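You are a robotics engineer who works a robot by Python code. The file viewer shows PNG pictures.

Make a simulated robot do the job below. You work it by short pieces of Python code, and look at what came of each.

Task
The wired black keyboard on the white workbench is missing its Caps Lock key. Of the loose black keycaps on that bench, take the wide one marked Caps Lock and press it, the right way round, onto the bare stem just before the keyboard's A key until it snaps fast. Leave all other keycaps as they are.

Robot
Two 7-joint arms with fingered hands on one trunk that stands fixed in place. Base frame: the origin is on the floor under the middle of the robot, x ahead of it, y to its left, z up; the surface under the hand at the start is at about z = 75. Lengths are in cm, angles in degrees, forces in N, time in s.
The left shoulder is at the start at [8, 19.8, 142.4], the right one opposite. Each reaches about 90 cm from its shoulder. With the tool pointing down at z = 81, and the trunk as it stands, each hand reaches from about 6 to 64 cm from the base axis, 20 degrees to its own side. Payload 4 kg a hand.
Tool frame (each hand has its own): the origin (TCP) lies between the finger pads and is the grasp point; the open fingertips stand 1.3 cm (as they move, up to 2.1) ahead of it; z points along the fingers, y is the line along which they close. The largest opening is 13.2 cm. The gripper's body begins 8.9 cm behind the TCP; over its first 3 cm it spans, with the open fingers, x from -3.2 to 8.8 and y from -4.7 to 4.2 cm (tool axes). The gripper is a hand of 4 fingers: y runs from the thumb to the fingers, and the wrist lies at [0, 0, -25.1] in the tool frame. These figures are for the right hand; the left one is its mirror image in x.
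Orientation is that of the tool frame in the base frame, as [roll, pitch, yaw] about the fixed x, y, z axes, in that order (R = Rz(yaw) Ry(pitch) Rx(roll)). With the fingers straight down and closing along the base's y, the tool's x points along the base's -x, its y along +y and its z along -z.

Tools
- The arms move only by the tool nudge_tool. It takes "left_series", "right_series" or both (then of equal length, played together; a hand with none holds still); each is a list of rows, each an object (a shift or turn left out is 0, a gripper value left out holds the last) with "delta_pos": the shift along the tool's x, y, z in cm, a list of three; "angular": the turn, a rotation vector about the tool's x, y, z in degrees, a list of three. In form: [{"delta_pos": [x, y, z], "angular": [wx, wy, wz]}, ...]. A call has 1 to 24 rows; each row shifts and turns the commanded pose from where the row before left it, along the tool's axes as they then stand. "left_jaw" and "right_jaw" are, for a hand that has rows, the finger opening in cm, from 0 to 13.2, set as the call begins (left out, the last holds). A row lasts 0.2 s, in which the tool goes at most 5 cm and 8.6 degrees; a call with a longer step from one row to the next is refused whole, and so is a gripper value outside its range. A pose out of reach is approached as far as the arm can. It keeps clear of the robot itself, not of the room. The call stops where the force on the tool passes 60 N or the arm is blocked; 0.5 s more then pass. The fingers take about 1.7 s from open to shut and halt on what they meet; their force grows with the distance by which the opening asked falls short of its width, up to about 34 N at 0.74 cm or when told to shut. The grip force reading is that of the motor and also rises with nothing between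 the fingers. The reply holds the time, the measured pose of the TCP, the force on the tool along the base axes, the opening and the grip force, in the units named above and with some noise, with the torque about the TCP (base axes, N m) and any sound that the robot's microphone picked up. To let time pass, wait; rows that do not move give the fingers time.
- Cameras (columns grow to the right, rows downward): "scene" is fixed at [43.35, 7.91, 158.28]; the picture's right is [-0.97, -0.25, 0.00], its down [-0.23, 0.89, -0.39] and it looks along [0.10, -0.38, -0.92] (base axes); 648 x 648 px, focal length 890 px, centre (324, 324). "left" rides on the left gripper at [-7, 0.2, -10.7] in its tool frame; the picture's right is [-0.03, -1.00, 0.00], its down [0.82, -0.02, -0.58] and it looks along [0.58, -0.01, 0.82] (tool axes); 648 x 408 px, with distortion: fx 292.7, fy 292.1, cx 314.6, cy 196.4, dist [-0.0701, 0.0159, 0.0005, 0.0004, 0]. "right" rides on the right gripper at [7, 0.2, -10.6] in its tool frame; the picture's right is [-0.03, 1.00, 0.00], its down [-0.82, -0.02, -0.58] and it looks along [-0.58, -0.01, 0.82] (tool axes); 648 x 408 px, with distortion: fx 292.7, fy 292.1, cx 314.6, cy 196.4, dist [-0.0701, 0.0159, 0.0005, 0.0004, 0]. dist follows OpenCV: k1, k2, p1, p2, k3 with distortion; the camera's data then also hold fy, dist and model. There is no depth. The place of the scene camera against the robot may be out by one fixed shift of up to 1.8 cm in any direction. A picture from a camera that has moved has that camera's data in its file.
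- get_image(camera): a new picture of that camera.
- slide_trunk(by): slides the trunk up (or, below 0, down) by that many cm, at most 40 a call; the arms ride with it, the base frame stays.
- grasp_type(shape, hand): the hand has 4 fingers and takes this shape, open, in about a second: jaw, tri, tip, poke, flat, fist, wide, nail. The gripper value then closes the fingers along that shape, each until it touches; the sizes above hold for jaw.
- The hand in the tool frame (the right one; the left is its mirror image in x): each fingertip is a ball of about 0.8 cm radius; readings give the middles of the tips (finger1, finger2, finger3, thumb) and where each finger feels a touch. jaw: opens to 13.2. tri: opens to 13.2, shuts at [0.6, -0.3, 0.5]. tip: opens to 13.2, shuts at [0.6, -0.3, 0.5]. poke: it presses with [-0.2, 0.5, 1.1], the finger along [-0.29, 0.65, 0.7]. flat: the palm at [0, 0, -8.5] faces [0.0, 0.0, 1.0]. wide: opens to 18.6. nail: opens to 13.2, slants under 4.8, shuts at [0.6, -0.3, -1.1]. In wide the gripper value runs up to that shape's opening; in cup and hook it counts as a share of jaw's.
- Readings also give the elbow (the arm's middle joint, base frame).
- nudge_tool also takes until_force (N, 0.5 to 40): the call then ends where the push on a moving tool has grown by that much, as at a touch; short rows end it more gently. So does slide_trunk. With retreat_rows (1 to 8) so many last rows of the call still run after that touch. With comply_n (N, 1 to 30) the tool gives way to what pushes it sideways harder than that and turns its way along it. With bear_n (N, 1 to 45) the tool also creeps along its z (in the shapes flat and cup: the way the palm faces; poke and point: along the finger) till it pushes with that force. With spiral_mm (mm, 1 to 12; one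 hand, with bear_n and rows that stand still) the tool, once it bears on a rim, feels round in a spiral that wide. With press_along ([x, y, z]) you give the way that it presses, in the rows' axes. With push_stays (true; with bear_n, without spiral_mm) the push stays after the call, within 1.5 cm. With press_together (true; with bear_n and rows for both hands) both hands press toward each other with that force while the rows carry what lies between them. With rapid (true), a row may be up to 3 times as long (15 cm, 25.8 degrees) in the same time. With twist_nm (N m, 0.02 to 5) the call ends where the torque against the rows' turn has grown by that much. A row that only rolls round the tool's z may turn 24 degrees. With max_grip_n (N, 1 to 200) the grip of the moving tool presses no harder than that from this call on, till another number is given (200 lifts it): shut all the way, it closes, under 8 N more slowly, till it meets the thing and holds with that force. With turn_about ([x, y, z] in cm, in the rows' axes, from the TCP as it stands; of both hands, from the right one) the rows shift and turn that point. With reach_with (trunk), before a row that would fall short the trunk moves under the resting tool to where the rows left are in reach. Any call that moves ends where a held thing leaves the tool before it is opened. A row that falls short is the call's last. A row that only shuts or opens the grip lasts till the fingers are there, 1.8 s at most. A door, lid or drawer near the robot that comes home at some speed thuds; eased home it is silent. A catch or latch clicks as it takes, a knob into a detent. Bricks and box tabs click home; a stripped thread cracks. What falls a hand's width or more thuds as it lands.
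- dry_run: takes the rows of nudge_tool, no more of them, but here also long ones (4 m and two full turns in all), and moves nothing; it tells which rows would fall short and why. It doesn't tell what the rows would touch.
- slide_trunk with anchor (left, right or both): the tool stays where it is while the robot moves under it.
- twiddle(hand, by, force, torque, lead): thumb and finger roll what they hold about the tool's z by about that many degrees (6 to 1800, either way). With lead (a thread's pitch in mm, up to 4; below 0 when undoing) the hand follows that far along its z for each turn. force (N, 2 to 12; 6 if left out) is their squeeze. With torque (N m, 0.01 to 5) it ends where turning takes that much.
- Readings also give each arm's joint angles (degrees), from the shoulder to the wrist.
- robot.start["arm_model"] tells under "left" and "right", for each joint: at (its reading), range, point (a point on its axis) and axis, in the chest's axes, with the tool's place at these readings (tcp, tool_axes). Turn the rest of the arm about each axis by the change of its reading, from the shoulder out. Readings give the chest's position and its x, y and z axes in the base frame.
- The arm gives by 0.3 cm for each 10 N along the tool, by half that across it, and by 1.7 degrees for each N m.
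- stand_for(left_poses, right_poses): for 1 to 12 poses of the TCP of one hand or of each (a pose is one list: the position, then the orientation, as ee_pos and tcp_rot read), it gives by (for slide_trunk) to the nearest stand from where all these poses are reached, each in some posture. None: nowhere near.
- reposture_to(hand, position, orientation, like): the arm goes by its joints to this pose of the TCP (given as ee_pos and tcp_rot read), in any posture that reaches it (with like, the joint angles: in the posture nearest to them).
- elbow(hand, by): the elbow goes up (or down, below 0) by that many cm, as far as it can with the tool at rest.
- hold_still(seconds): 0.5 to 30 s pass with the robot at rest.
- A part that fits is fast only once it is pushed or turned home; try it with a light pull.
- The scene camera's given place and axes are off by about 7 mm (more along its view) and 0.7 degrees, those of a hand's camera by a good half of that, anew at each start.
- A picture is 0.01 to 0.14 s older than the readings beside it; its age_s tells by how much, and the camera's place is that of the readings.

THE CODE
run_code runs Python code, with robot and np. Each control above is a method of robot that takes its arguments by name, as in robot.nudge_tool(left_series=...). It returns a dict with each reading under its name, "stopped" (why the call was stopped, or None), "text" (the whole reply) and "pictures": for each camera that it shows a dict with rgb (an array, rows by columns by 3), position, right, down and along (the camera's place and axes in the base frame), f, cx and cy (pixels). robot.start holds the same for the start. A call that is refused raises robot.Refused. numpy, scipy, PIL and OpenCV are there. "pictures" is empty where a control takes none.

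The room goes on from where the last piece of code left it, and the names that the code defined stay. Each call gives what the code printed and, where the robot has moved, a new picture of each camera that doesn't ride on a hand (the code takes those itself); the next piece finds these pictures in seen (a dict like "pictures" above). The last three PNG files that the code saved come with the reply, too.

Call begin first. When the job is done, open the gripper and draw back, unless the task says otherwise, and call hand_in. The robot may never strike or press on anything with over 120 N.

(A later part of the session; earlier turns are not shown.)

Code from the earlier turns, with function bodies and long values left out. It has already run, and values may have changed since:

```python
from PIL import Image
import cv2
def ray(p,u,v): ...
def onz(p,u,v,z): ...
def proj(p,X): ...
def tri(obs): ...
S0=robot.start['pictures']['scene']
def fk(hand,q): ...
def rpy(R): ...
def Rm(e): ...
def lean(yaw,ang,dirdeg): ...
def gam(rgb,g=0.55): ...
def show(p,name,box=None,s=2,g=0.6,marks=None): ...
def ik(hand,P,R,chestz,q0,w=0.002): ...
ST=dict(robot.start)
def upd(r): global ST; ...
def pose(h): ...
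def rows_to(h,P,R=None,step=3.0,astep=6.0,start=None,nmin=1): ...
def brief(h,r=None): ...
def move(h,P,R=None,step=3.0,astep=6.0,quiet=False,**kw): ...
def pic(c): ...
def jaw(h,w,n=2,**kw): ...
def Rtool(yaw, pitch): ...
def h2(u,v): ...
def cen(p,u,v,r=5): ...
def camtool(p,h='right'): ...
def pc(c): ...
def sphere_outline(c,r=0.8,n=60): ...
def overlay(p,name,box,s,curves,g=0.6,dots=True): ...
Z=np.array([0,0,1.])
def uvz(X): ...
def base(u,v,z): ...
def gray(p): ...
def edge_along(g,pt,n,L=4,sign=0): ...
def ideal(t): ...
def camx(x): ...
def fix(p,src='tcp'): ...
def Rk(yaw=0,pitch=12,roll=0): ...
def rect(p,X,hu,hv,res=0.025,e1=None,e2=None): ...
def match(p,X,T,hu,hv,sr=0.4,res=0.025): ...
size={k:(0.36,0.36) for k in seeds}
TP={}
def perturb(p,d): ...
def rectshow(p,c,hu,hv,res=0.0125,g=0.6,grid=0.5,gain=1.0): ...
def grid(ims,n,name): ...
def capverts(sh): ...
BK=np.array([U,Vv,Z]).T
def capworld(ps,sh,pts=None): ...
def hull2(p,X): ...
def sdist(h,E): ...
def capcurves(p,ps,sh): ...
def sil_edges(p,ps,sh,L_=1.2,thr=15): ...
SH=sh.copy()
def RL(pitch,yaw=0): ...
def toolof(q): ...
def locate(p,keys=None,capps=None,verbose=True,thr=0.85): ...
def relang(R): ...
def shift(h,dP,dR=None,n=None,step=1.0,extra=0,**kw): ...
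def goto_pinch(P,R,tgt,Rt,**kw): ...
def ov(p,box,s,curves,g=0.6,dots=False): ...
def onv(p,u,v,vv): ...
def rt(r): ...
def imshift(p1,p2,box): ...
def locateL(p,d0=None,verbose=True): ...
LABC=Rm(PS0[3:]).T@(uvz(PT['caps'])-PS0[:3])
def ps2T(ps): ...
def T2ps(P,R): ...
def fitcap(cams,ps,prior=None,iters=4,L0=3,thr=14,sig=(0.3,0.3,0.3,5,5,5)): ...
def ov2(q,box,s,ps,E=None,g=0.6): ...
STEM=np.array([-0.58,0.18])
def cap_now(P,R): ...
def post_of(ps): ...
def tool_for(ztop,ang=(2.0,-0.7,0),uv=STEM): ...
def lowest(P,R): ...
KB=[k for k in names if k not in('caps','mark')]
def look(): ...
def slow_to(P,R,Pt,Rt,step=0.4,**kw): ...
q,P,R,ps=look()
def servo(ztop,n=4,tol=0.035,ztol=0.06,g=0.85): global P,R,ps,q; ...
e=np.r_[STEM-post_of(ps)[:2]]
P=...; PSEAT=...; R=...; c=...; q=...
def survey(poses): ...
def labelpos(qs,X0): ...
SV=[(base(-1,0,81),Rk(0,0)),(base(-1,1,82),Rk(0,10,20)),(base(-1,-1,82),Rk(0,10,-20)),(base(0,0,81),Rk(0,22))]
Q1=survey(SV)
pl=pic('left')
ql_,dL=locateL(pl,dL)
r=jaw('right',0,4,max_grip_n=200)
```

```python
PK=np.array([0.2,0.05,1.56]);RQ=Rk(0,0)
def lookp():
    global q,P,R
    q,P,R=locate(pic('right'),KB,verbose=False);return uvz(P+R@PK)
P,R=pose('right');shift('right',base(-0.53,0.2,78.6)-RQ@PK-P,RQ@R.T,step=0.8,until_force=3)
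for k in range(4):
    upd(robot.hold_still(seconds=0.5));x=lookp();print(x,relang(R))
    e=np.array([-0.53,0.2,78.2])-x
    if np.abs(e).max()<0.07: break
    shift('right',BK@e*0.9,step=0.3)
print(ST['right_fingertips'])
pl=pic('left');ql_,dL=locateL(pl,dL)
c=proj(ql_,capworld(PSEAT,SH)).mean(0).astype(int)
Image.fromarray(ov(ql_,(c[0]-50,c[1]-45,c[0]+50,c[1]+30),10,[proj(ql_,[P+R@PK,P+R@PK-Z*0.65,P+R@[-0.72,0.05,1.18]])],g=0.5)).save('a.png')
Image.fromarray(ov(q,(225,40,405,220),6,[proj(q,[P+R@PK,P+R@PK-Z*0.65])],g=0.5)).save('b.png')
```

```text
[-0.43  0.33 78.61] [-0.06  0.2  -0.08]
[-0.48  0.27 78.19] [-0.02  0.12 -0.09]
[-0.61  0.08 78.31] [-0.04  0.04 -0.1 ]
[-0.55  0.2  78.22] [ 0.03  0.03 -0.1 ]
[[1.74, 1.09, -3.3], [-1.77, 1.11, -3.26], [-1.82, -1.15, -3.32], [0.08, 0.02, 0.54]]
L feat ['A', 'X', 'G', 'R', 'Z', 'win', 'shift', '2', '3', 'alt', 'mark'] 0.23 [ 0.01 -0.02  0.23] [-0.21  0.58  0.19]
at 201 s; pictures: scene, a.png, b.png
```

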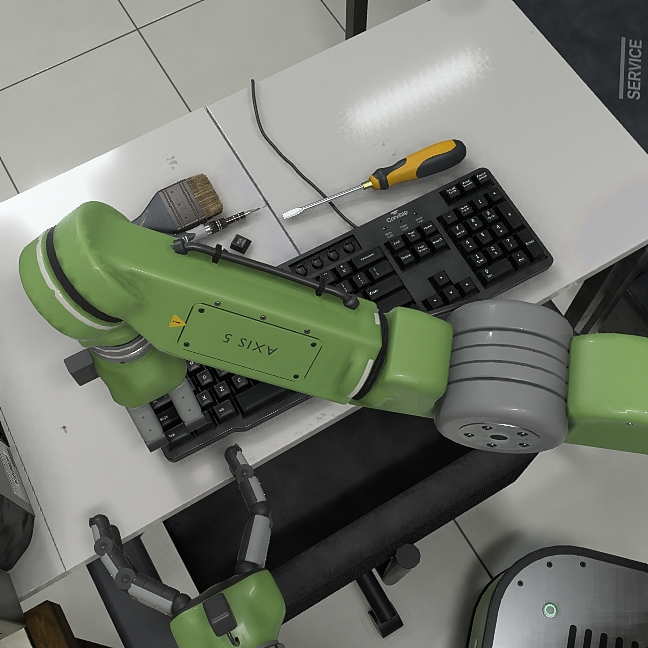

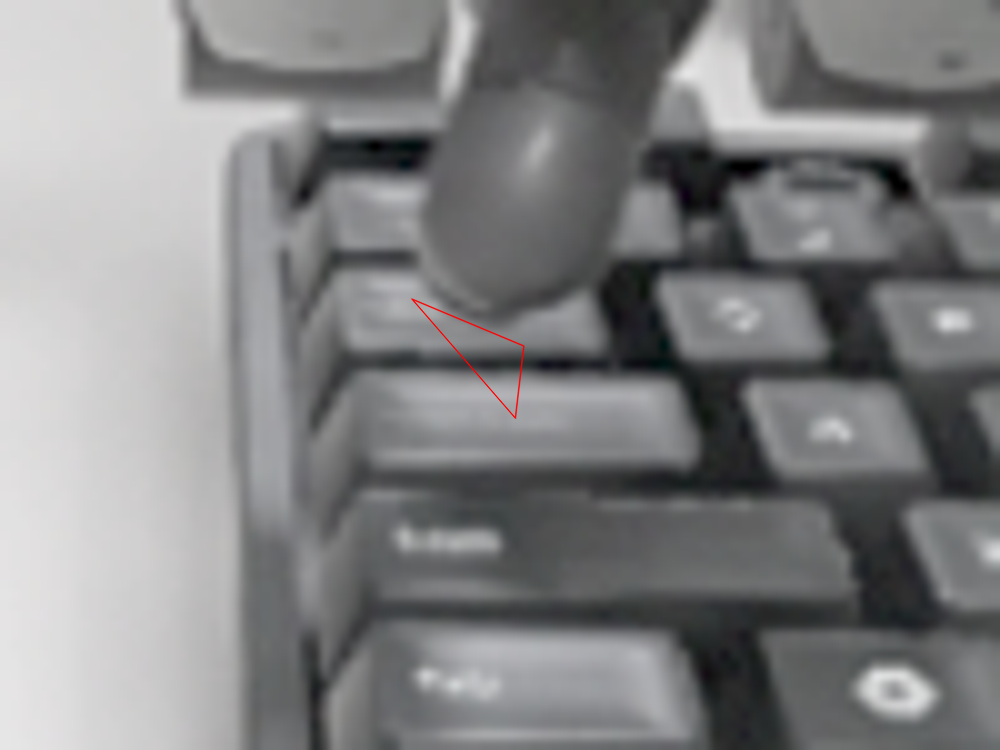

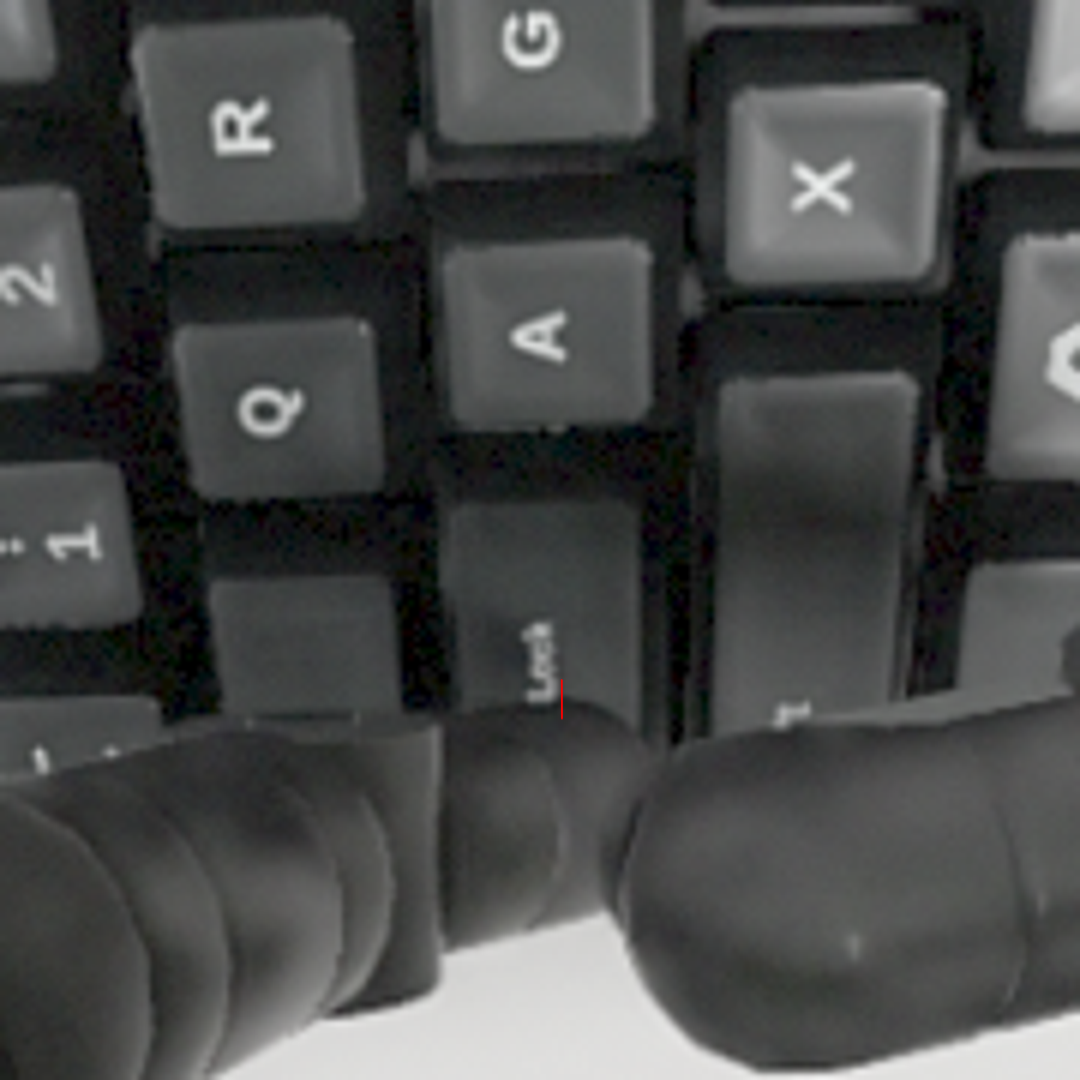

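```python
KNOWN=('t:','left','chest','trunk','right_joint','right_elbow','right joints','right_shape','right_ee','right_tcp','right_moment','right_opening','right_grip','right_contact')
def extra(r): return [l for l in r['text'].split('\n') if not l.startswith(KNOWN)]
def step(dz,dxy=(0,0)):
    r=shift('right',BK@np.r_[dxy,dz],step=0.2);e1=[l for l in extra(r) if not l.startswith('right_')]
    r=upd(robot.hold_still(seconds=0.8));F=np.array(ST['right_contact_force']);ex=extra(r)
    x=lookp();print(x,'F',BK.T@F,e1,[l if 'fingertips' not in l else ST['right_fingertips'][3] for l in ex if 'mean' not in l]);return F,x
F,x=step(-0.55)
for k in range(10):
    F,x=step(-0.12,(np.array([-0.53,0.2])-x[:2])*(0.5 if F[2]<0.8 else 0))
    if F[2]>7: break
pl=pic('left');ql_,dL=locateL(pl,dL)
Image.fromarray(ov(ql_,(c[0]-50,c[1]-45,c[0]+50,c[1]+30),10,[],g=0.5)).save('a.png')
Image.fromarray(ov(q,(225,40,405,220),6,[],g=0.5)).save('b.png')
```

```text
[-0.48  0.24 77.76] F [-0.69 -0.59  0.  ] [] [[0.08, 0.02, 0.54]]
[-0.54  0.17 77.54] F [-0.15  0.14  0.  ] [] [[0.08, 0.02, 0.54]]
[-0.53  0.2  77.46] F [ 0.22 -0.35 -0.1 ] [] [[0.08, 0.02, 0.54]]
[-0.51  0.23 77.38] F [-0.27 -0.43  1.  ] [] [[0.0, 0.0, 0.69], 'right_touch: [-, -, -, [0.01, -0.06, 1.65]]']
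[-0.51  0.25 77.21] F [-0.62 -0.66  0.2 ] ['heard: click'] [[0.06, -0.01, 0.48], 'right_touch: [-, -, -, [0.1, -0.01, 1.59]]']
[-0.54  0.2  77.1 ] F [0.2 0.5 2.3] [] [[0.06, -0.01, 0.48], 'right_touch: [-, -, -, [0.07, 0.01, 1.47]]']
[-0.54  0.23 77.14] F [0.61 0.94 4.4 ] [] [[-0.03, 0.1, 0.58], 'right_touch: [-, -, -, [0.12, 0.09, 1.62]]']
[-0.57  0.2  77.1 ] F [0.42 0.15 4.7 ] [] [[0.06, 0.0, 0.54], 'right_touch: [-, -, -, [0.11, 0.01, 1.52]]']
[-0.49  0.24 77.13] F [0.71 0.02 6.7 ] [] [[0.04, 0.12, 0.46], 'right_touch: [-, -, -, [0.06, 0.12, 1.58]]']
[-0.55  0.19 77.13] F [-0.39  1.19 10.  ] [] [[-0.01, -0.03, 0.7], 'right_touch: [-, -, -, [0.12, 0.0, 1.53]]']
L feat ['A', 'Q', 'X', 'G', 'R', 'Z', 'win', 'alt', 'mark'] 0.21 [0.04 0.11 0.28] [-0.3   0.58  0.21]
at 214 s; pictures: scene, a.png, b.png
```

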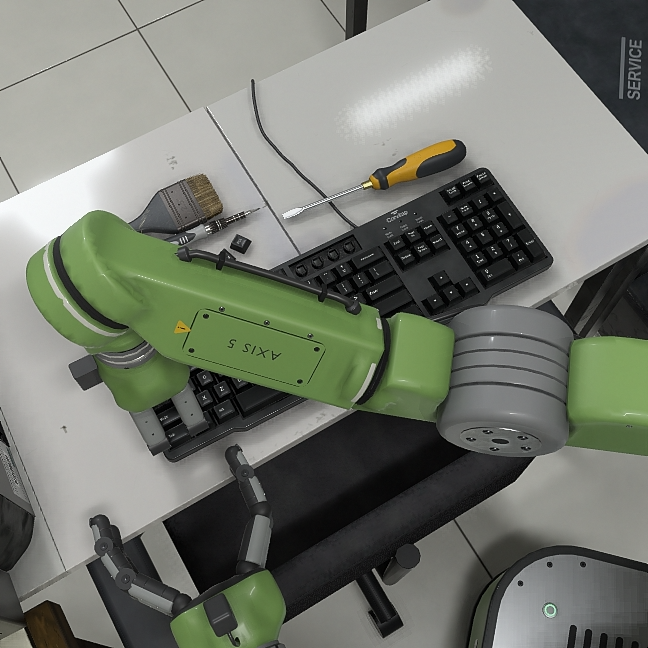

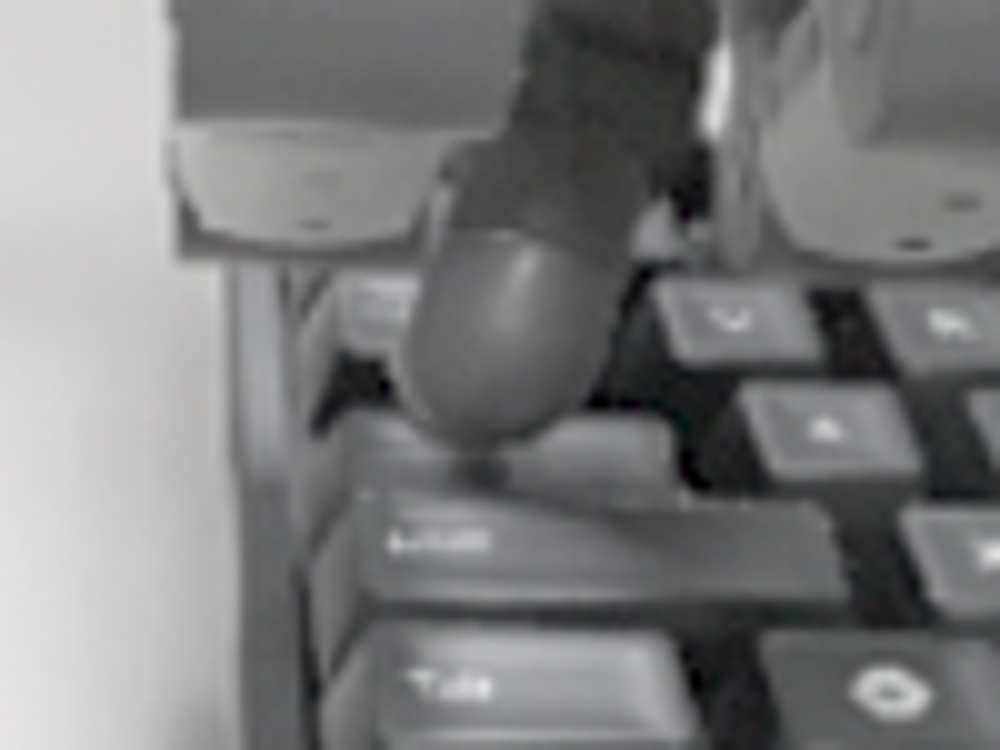

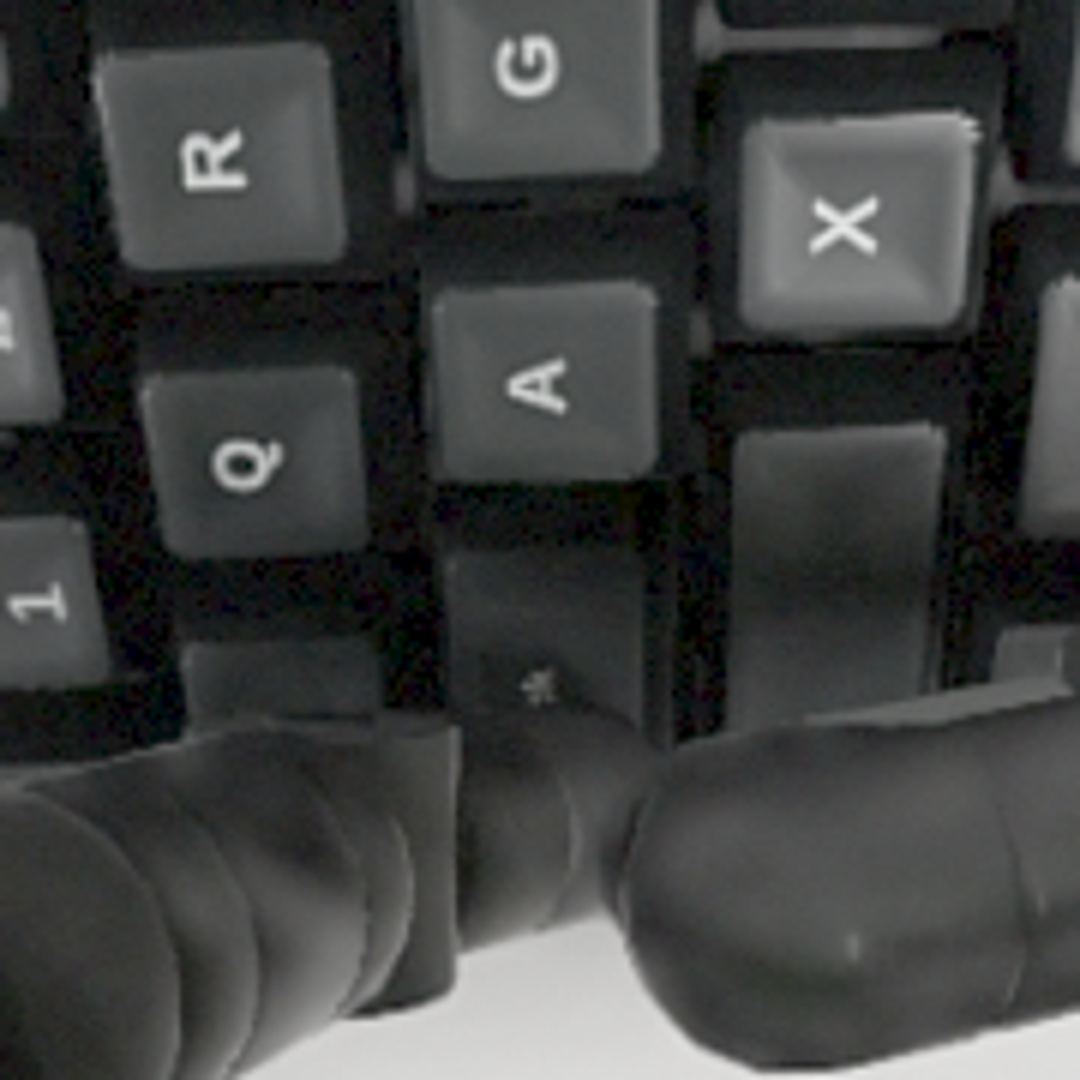

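```python
for k in range(6):
    F,x=step(-0.12)
    if F[2]>17: break
for dz in [0.4,0.4,0.3,0.2,0.2,0.3,0.5]:
    F,x=step(dz)
shift('right',2.5*Z,step=0.6)
pl=pic('left');ql_,dL=locateL(pl,dL)
Image.fromarray(ov(ql_,(c[0]-50,c[1]-45,c[0]+50,c[1]+30),10,[],g=0.5)).save('a.png')
```

```text
[-0.58  0.23 77.06] F [0.54 0.87 9.  ] [] [[0.0, 0.02, 0.47], 'right_touch: [-, -, -, [0.19, 0.08, 1.49]]']
[-0.58  0.26 77.04] F [ 0.29 -0.27 10.7 ] ['heard: snap'] [[0.04, -0.09, 0.47], 'right_touch: [-, -, -, [0.1, 0.09, 1.58]]']
[-0.55  0.22 77.09] F [ 2.06  1.9  12.1 ] [] [[0.04, -0.09, 0.47], 'right_touch: [-, -, -, [0.12, 0.14, 1.45]]']
[-0.57  0.26 77.09] F [ 3.95  0.27 15.  ] [] [[-0.05, 0.05, 0.54], 'right_touch: [-, -, -, [0.1, 0.09, 1.45]]']
[-0.6   0.3  77.05] F [ 4.91 -0.77 18.4 ] [] [[-0.05, 0.05, 0.54], 'right_touch: [-, -, -, [0.15, 0.05, 1.51]]']
[-0.62  0.21 77.1 ] F [ 3.8  -1.65 12.2 ] [] [[0.13, 0.07, 0.5], 'right_touch: [-, -, -, [0.17, 0.14, 1.52]]']
[-0.67  0.15 77.01] F [-1.08 -1.59  3.9 ] [] [[0.14, -0.19, 0.43], 'right_touch: [-, -, -, [0.17, -0.07, 1.35]]']
[-0.62  0.21 77.13] F [0.11 0.85 0.5 ] [] [[0.01, 0.04, 0.52], 'right_touch: [-, -, -, [0.13, 0.13, 1.5]]']
[-0.53  0.19 77.32] F [-0.42 -0.3   0.3 ] [] [[0.02, -0.02, 0.61], 'right_touch: [-, -, -, [0.03, 0.04, 1.63]]']
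[-0.52  0.25 77.51] F [-0.59  0.69 -0.2 ] [] [[0.01, -0.05, 0.51], 'right_touch: [-, -, -, [0.09, 0.1, 1.55]]']
[-0.48  0.19 77.76] F [1.11 0.74 0.8 ] [] [[0.05, 0.06, 0.49]]
[-0.51  0.17 78.31] F [0.47 0.79 0.1 ] [] [[0.05, 0.06, 0.49]]
L feat ['A', 'Q', 'X', 'G', 'R', 'Z', 'win', 'shift', 'tab', '2', '3', 'alt', 'mark'] 0.33 [0.04 0.1  0.32] [-0.19  0.61  0.19]
at 233 s; pictures: scene, a.png
```

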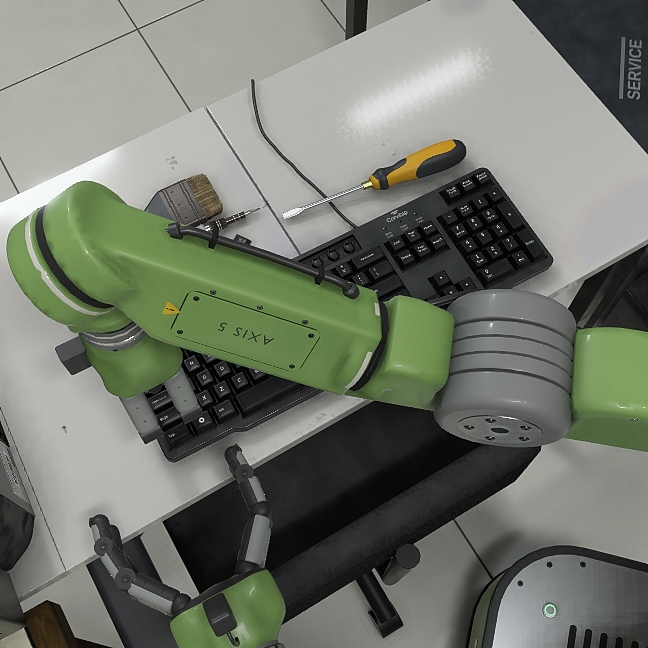

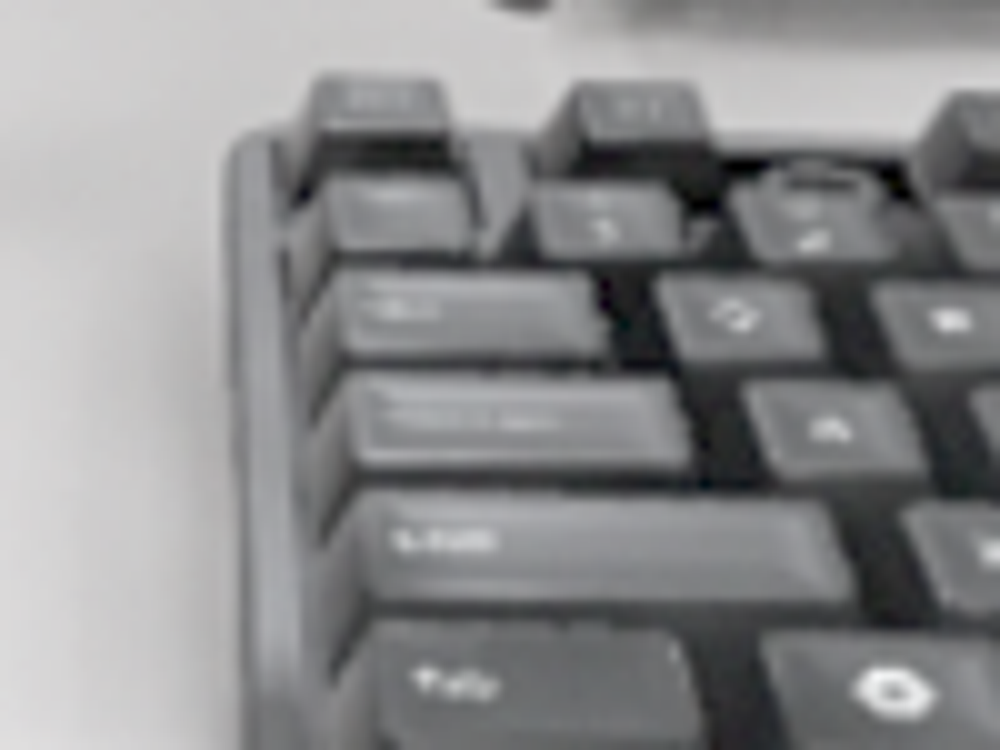

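```python
move('right',base(-1,0,84),Rk(0,5),step=1.5,astep=4)
upd(robot.grasp_type(shape='jaw',hand='right'));jaw('right',8,6)
Q2=survey([(base(-1,0,82),Rk(0,0)),(base(-1,1,83),Rk(0,10,20)),(base(-1,-1,83),Rk(0,10,-20)),(base(0,0,82.5),Rk(0,18))])
X2=labelpos(Q2,base(-0.9,0.33,77.5))
grid([rectshow(q,(0,0,77.55),3.5,3,gain=1.6) for q in Q2],2,'a.png')
```

```text
right pos [64.67, -14.5, 83.9] rot [179.9, 4.7, -136.9] F [0.4, -0.1, -0.5] open 0.0 grip 0.2 q [-4.0, 33.3, 47.1, 37.6, 120.0, 151.8, -11.0] stop None
label [-0.87  0.32 77.5 ] 4 0.0
at 246 s; pictures: scene, a.png
```

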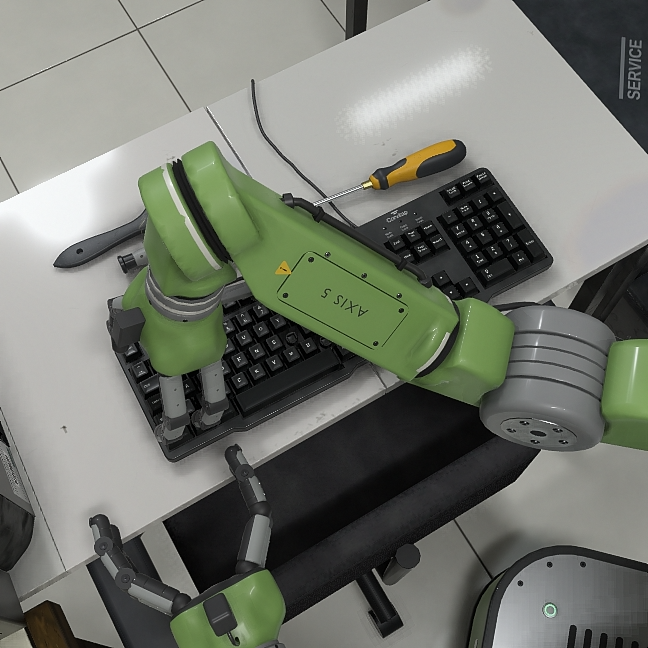

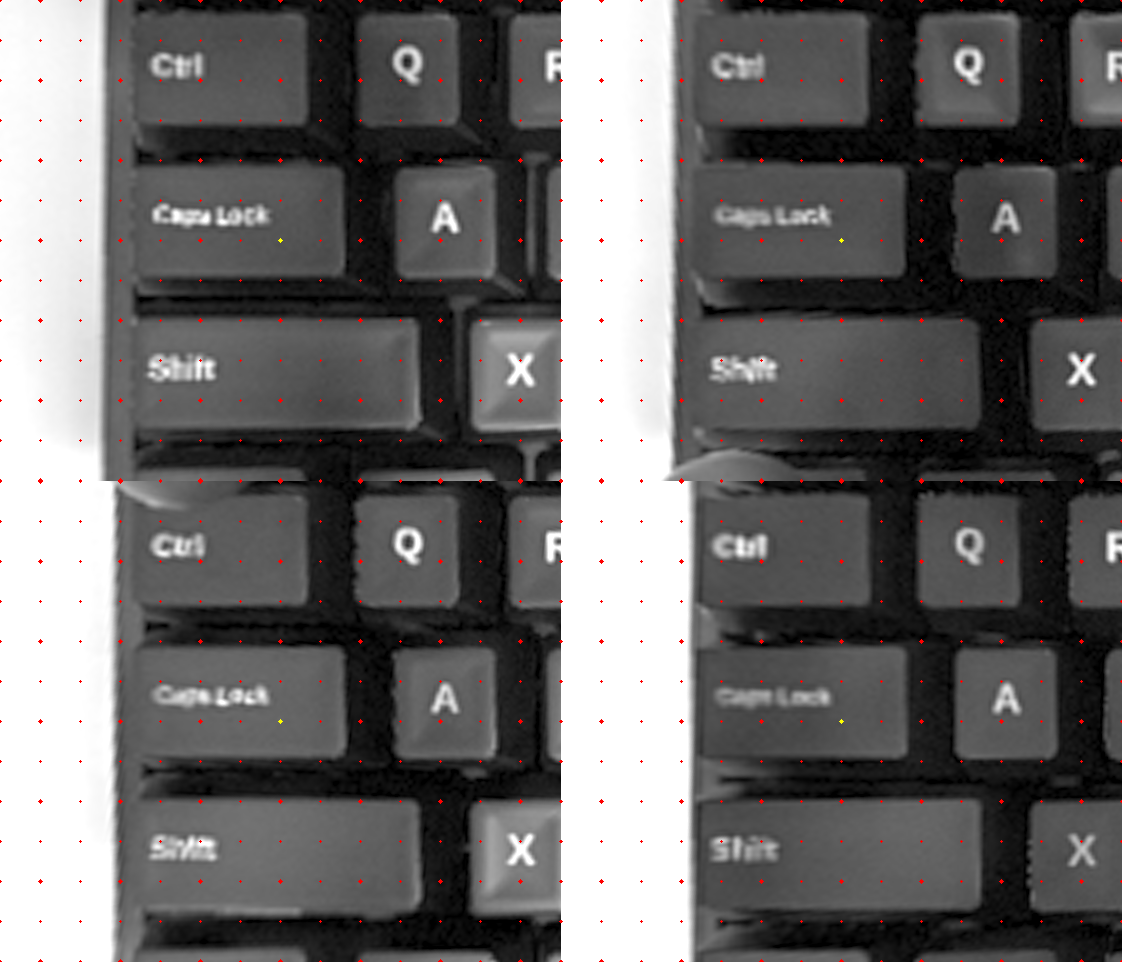

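```python
move('left',base(-1,-18,92),RL(5),step=2,until_force=8)
move('right',base(1,1,92),Rk(0,18),step=2)
rows=rows_to('right',[48,-28,94],lean(205,25,-10));print(robot.dry_run(right_series=rows)['text'])
move('right',[48,-28,94],lean(205,25,-10),step=2,right_jaw=13.2)
r=upd(robot.slide_trunk(by=15));brief('left');brief('right')
S1=pic('scene')
d=np.abs(cv2.GaussianBlur(gray(S1),(0,0),1)-cv2.GaussianBlur(gray(S0),(0,0),1))
Image.fromarray(np.clip(d*4,0,255).astype(np.uint8)).save('a.png')
show(S1,'b.png',(40,160,400,480),3)
```

```text
left pos [52.25, -1.22, 92.11] rot [-176.7, 85.1, 136.4] F [0.3, 0.0, 1.1] open 10.93 grip 0.1 q [-6.0, -41.2, 60.8, 96.6, 73.6, -58.6, 56.2] stop None
right pos [63.86, -16.49, 92.14] rot [179.9, 18.3, -136.6] F [0.1, -0.7, -0.1] open 7.96 grip 0.0 q [2.5, 24.1, 62.3, 42.3, 129.1, 154.1, -13.7] stop None
every row is in reach
right fingertips at the last pose, as now bent (base frame): [[44.9, -24.5, 91.8], [48.0, -23.0, 93.1], [51.4, -31.5, 95.4], [48.5, -33.1, 94.1]]
right pos [48.11, -27.87, 93.92] rot [-164.4, 20.5, -152.0] F [0.3, -0.1, -1.3] open 13.21 grip 0.0 q [12.1, -28.8, 95.6, 76.3, 108.6, 161.8, -18.8] stop None
left pos [52.07, -1.46, 106.9] rot [-176.9, 85.2, 136.5] F [-1.7, 0.4, -0.1] open 10.93 grip 0.1 q [-6.0, -38.1, 55.1, 98.7, 73.9, -58.4, 55.5] stop None
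right pos [48.08, -27.99, 108.76] rot [-164.7, 20.2, -152.2] F [-0.1, -0.8, 0.3] open 13.21 grip 0.0 q [12.0, -28.4, 95.4, 76.2, 107.0, 163.3, -20.2] stop None
at 258 s; pictures: scene, a.png, b.png
```

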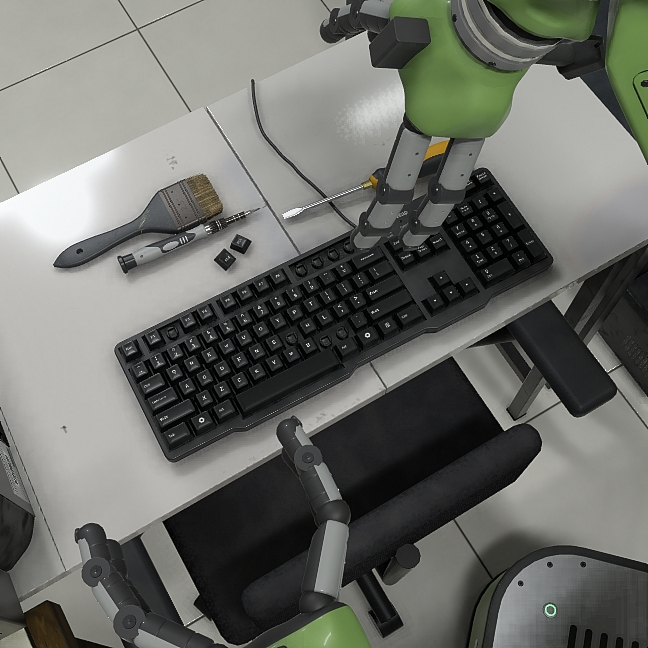

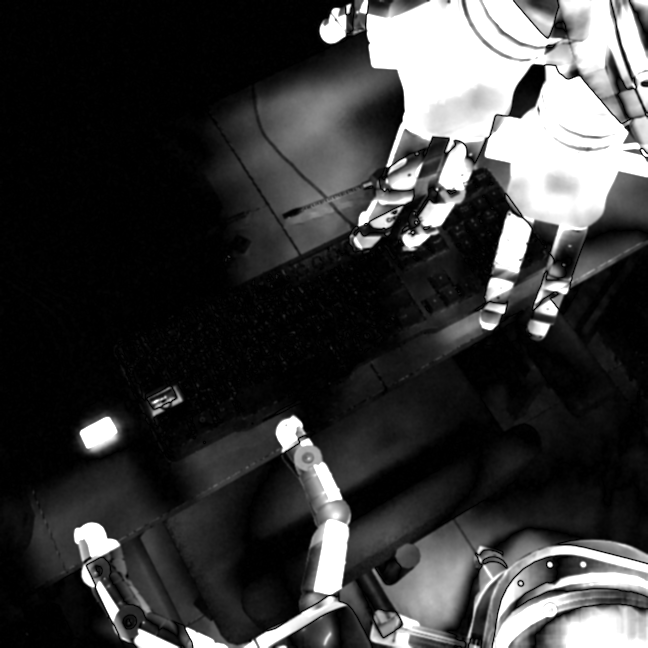

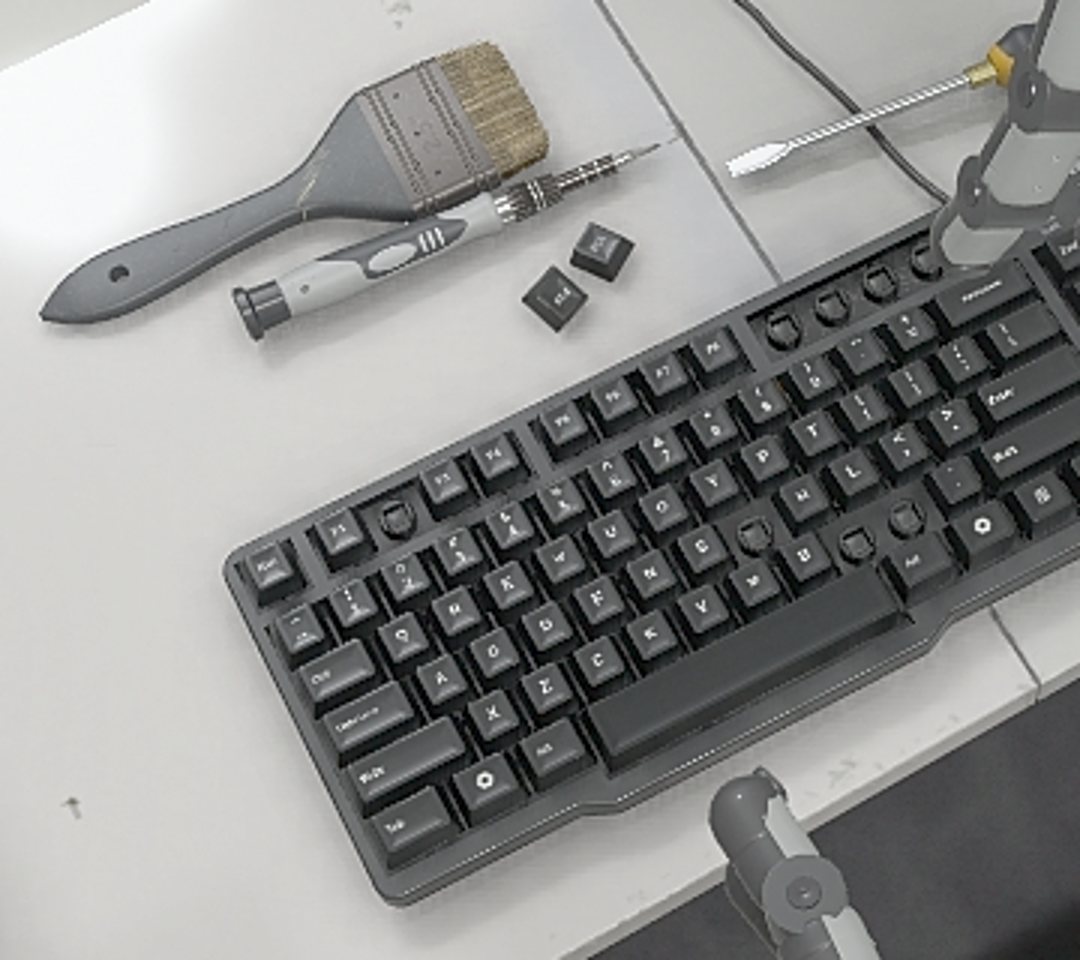

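Request:
hand_in()

```text
Handed in.
```

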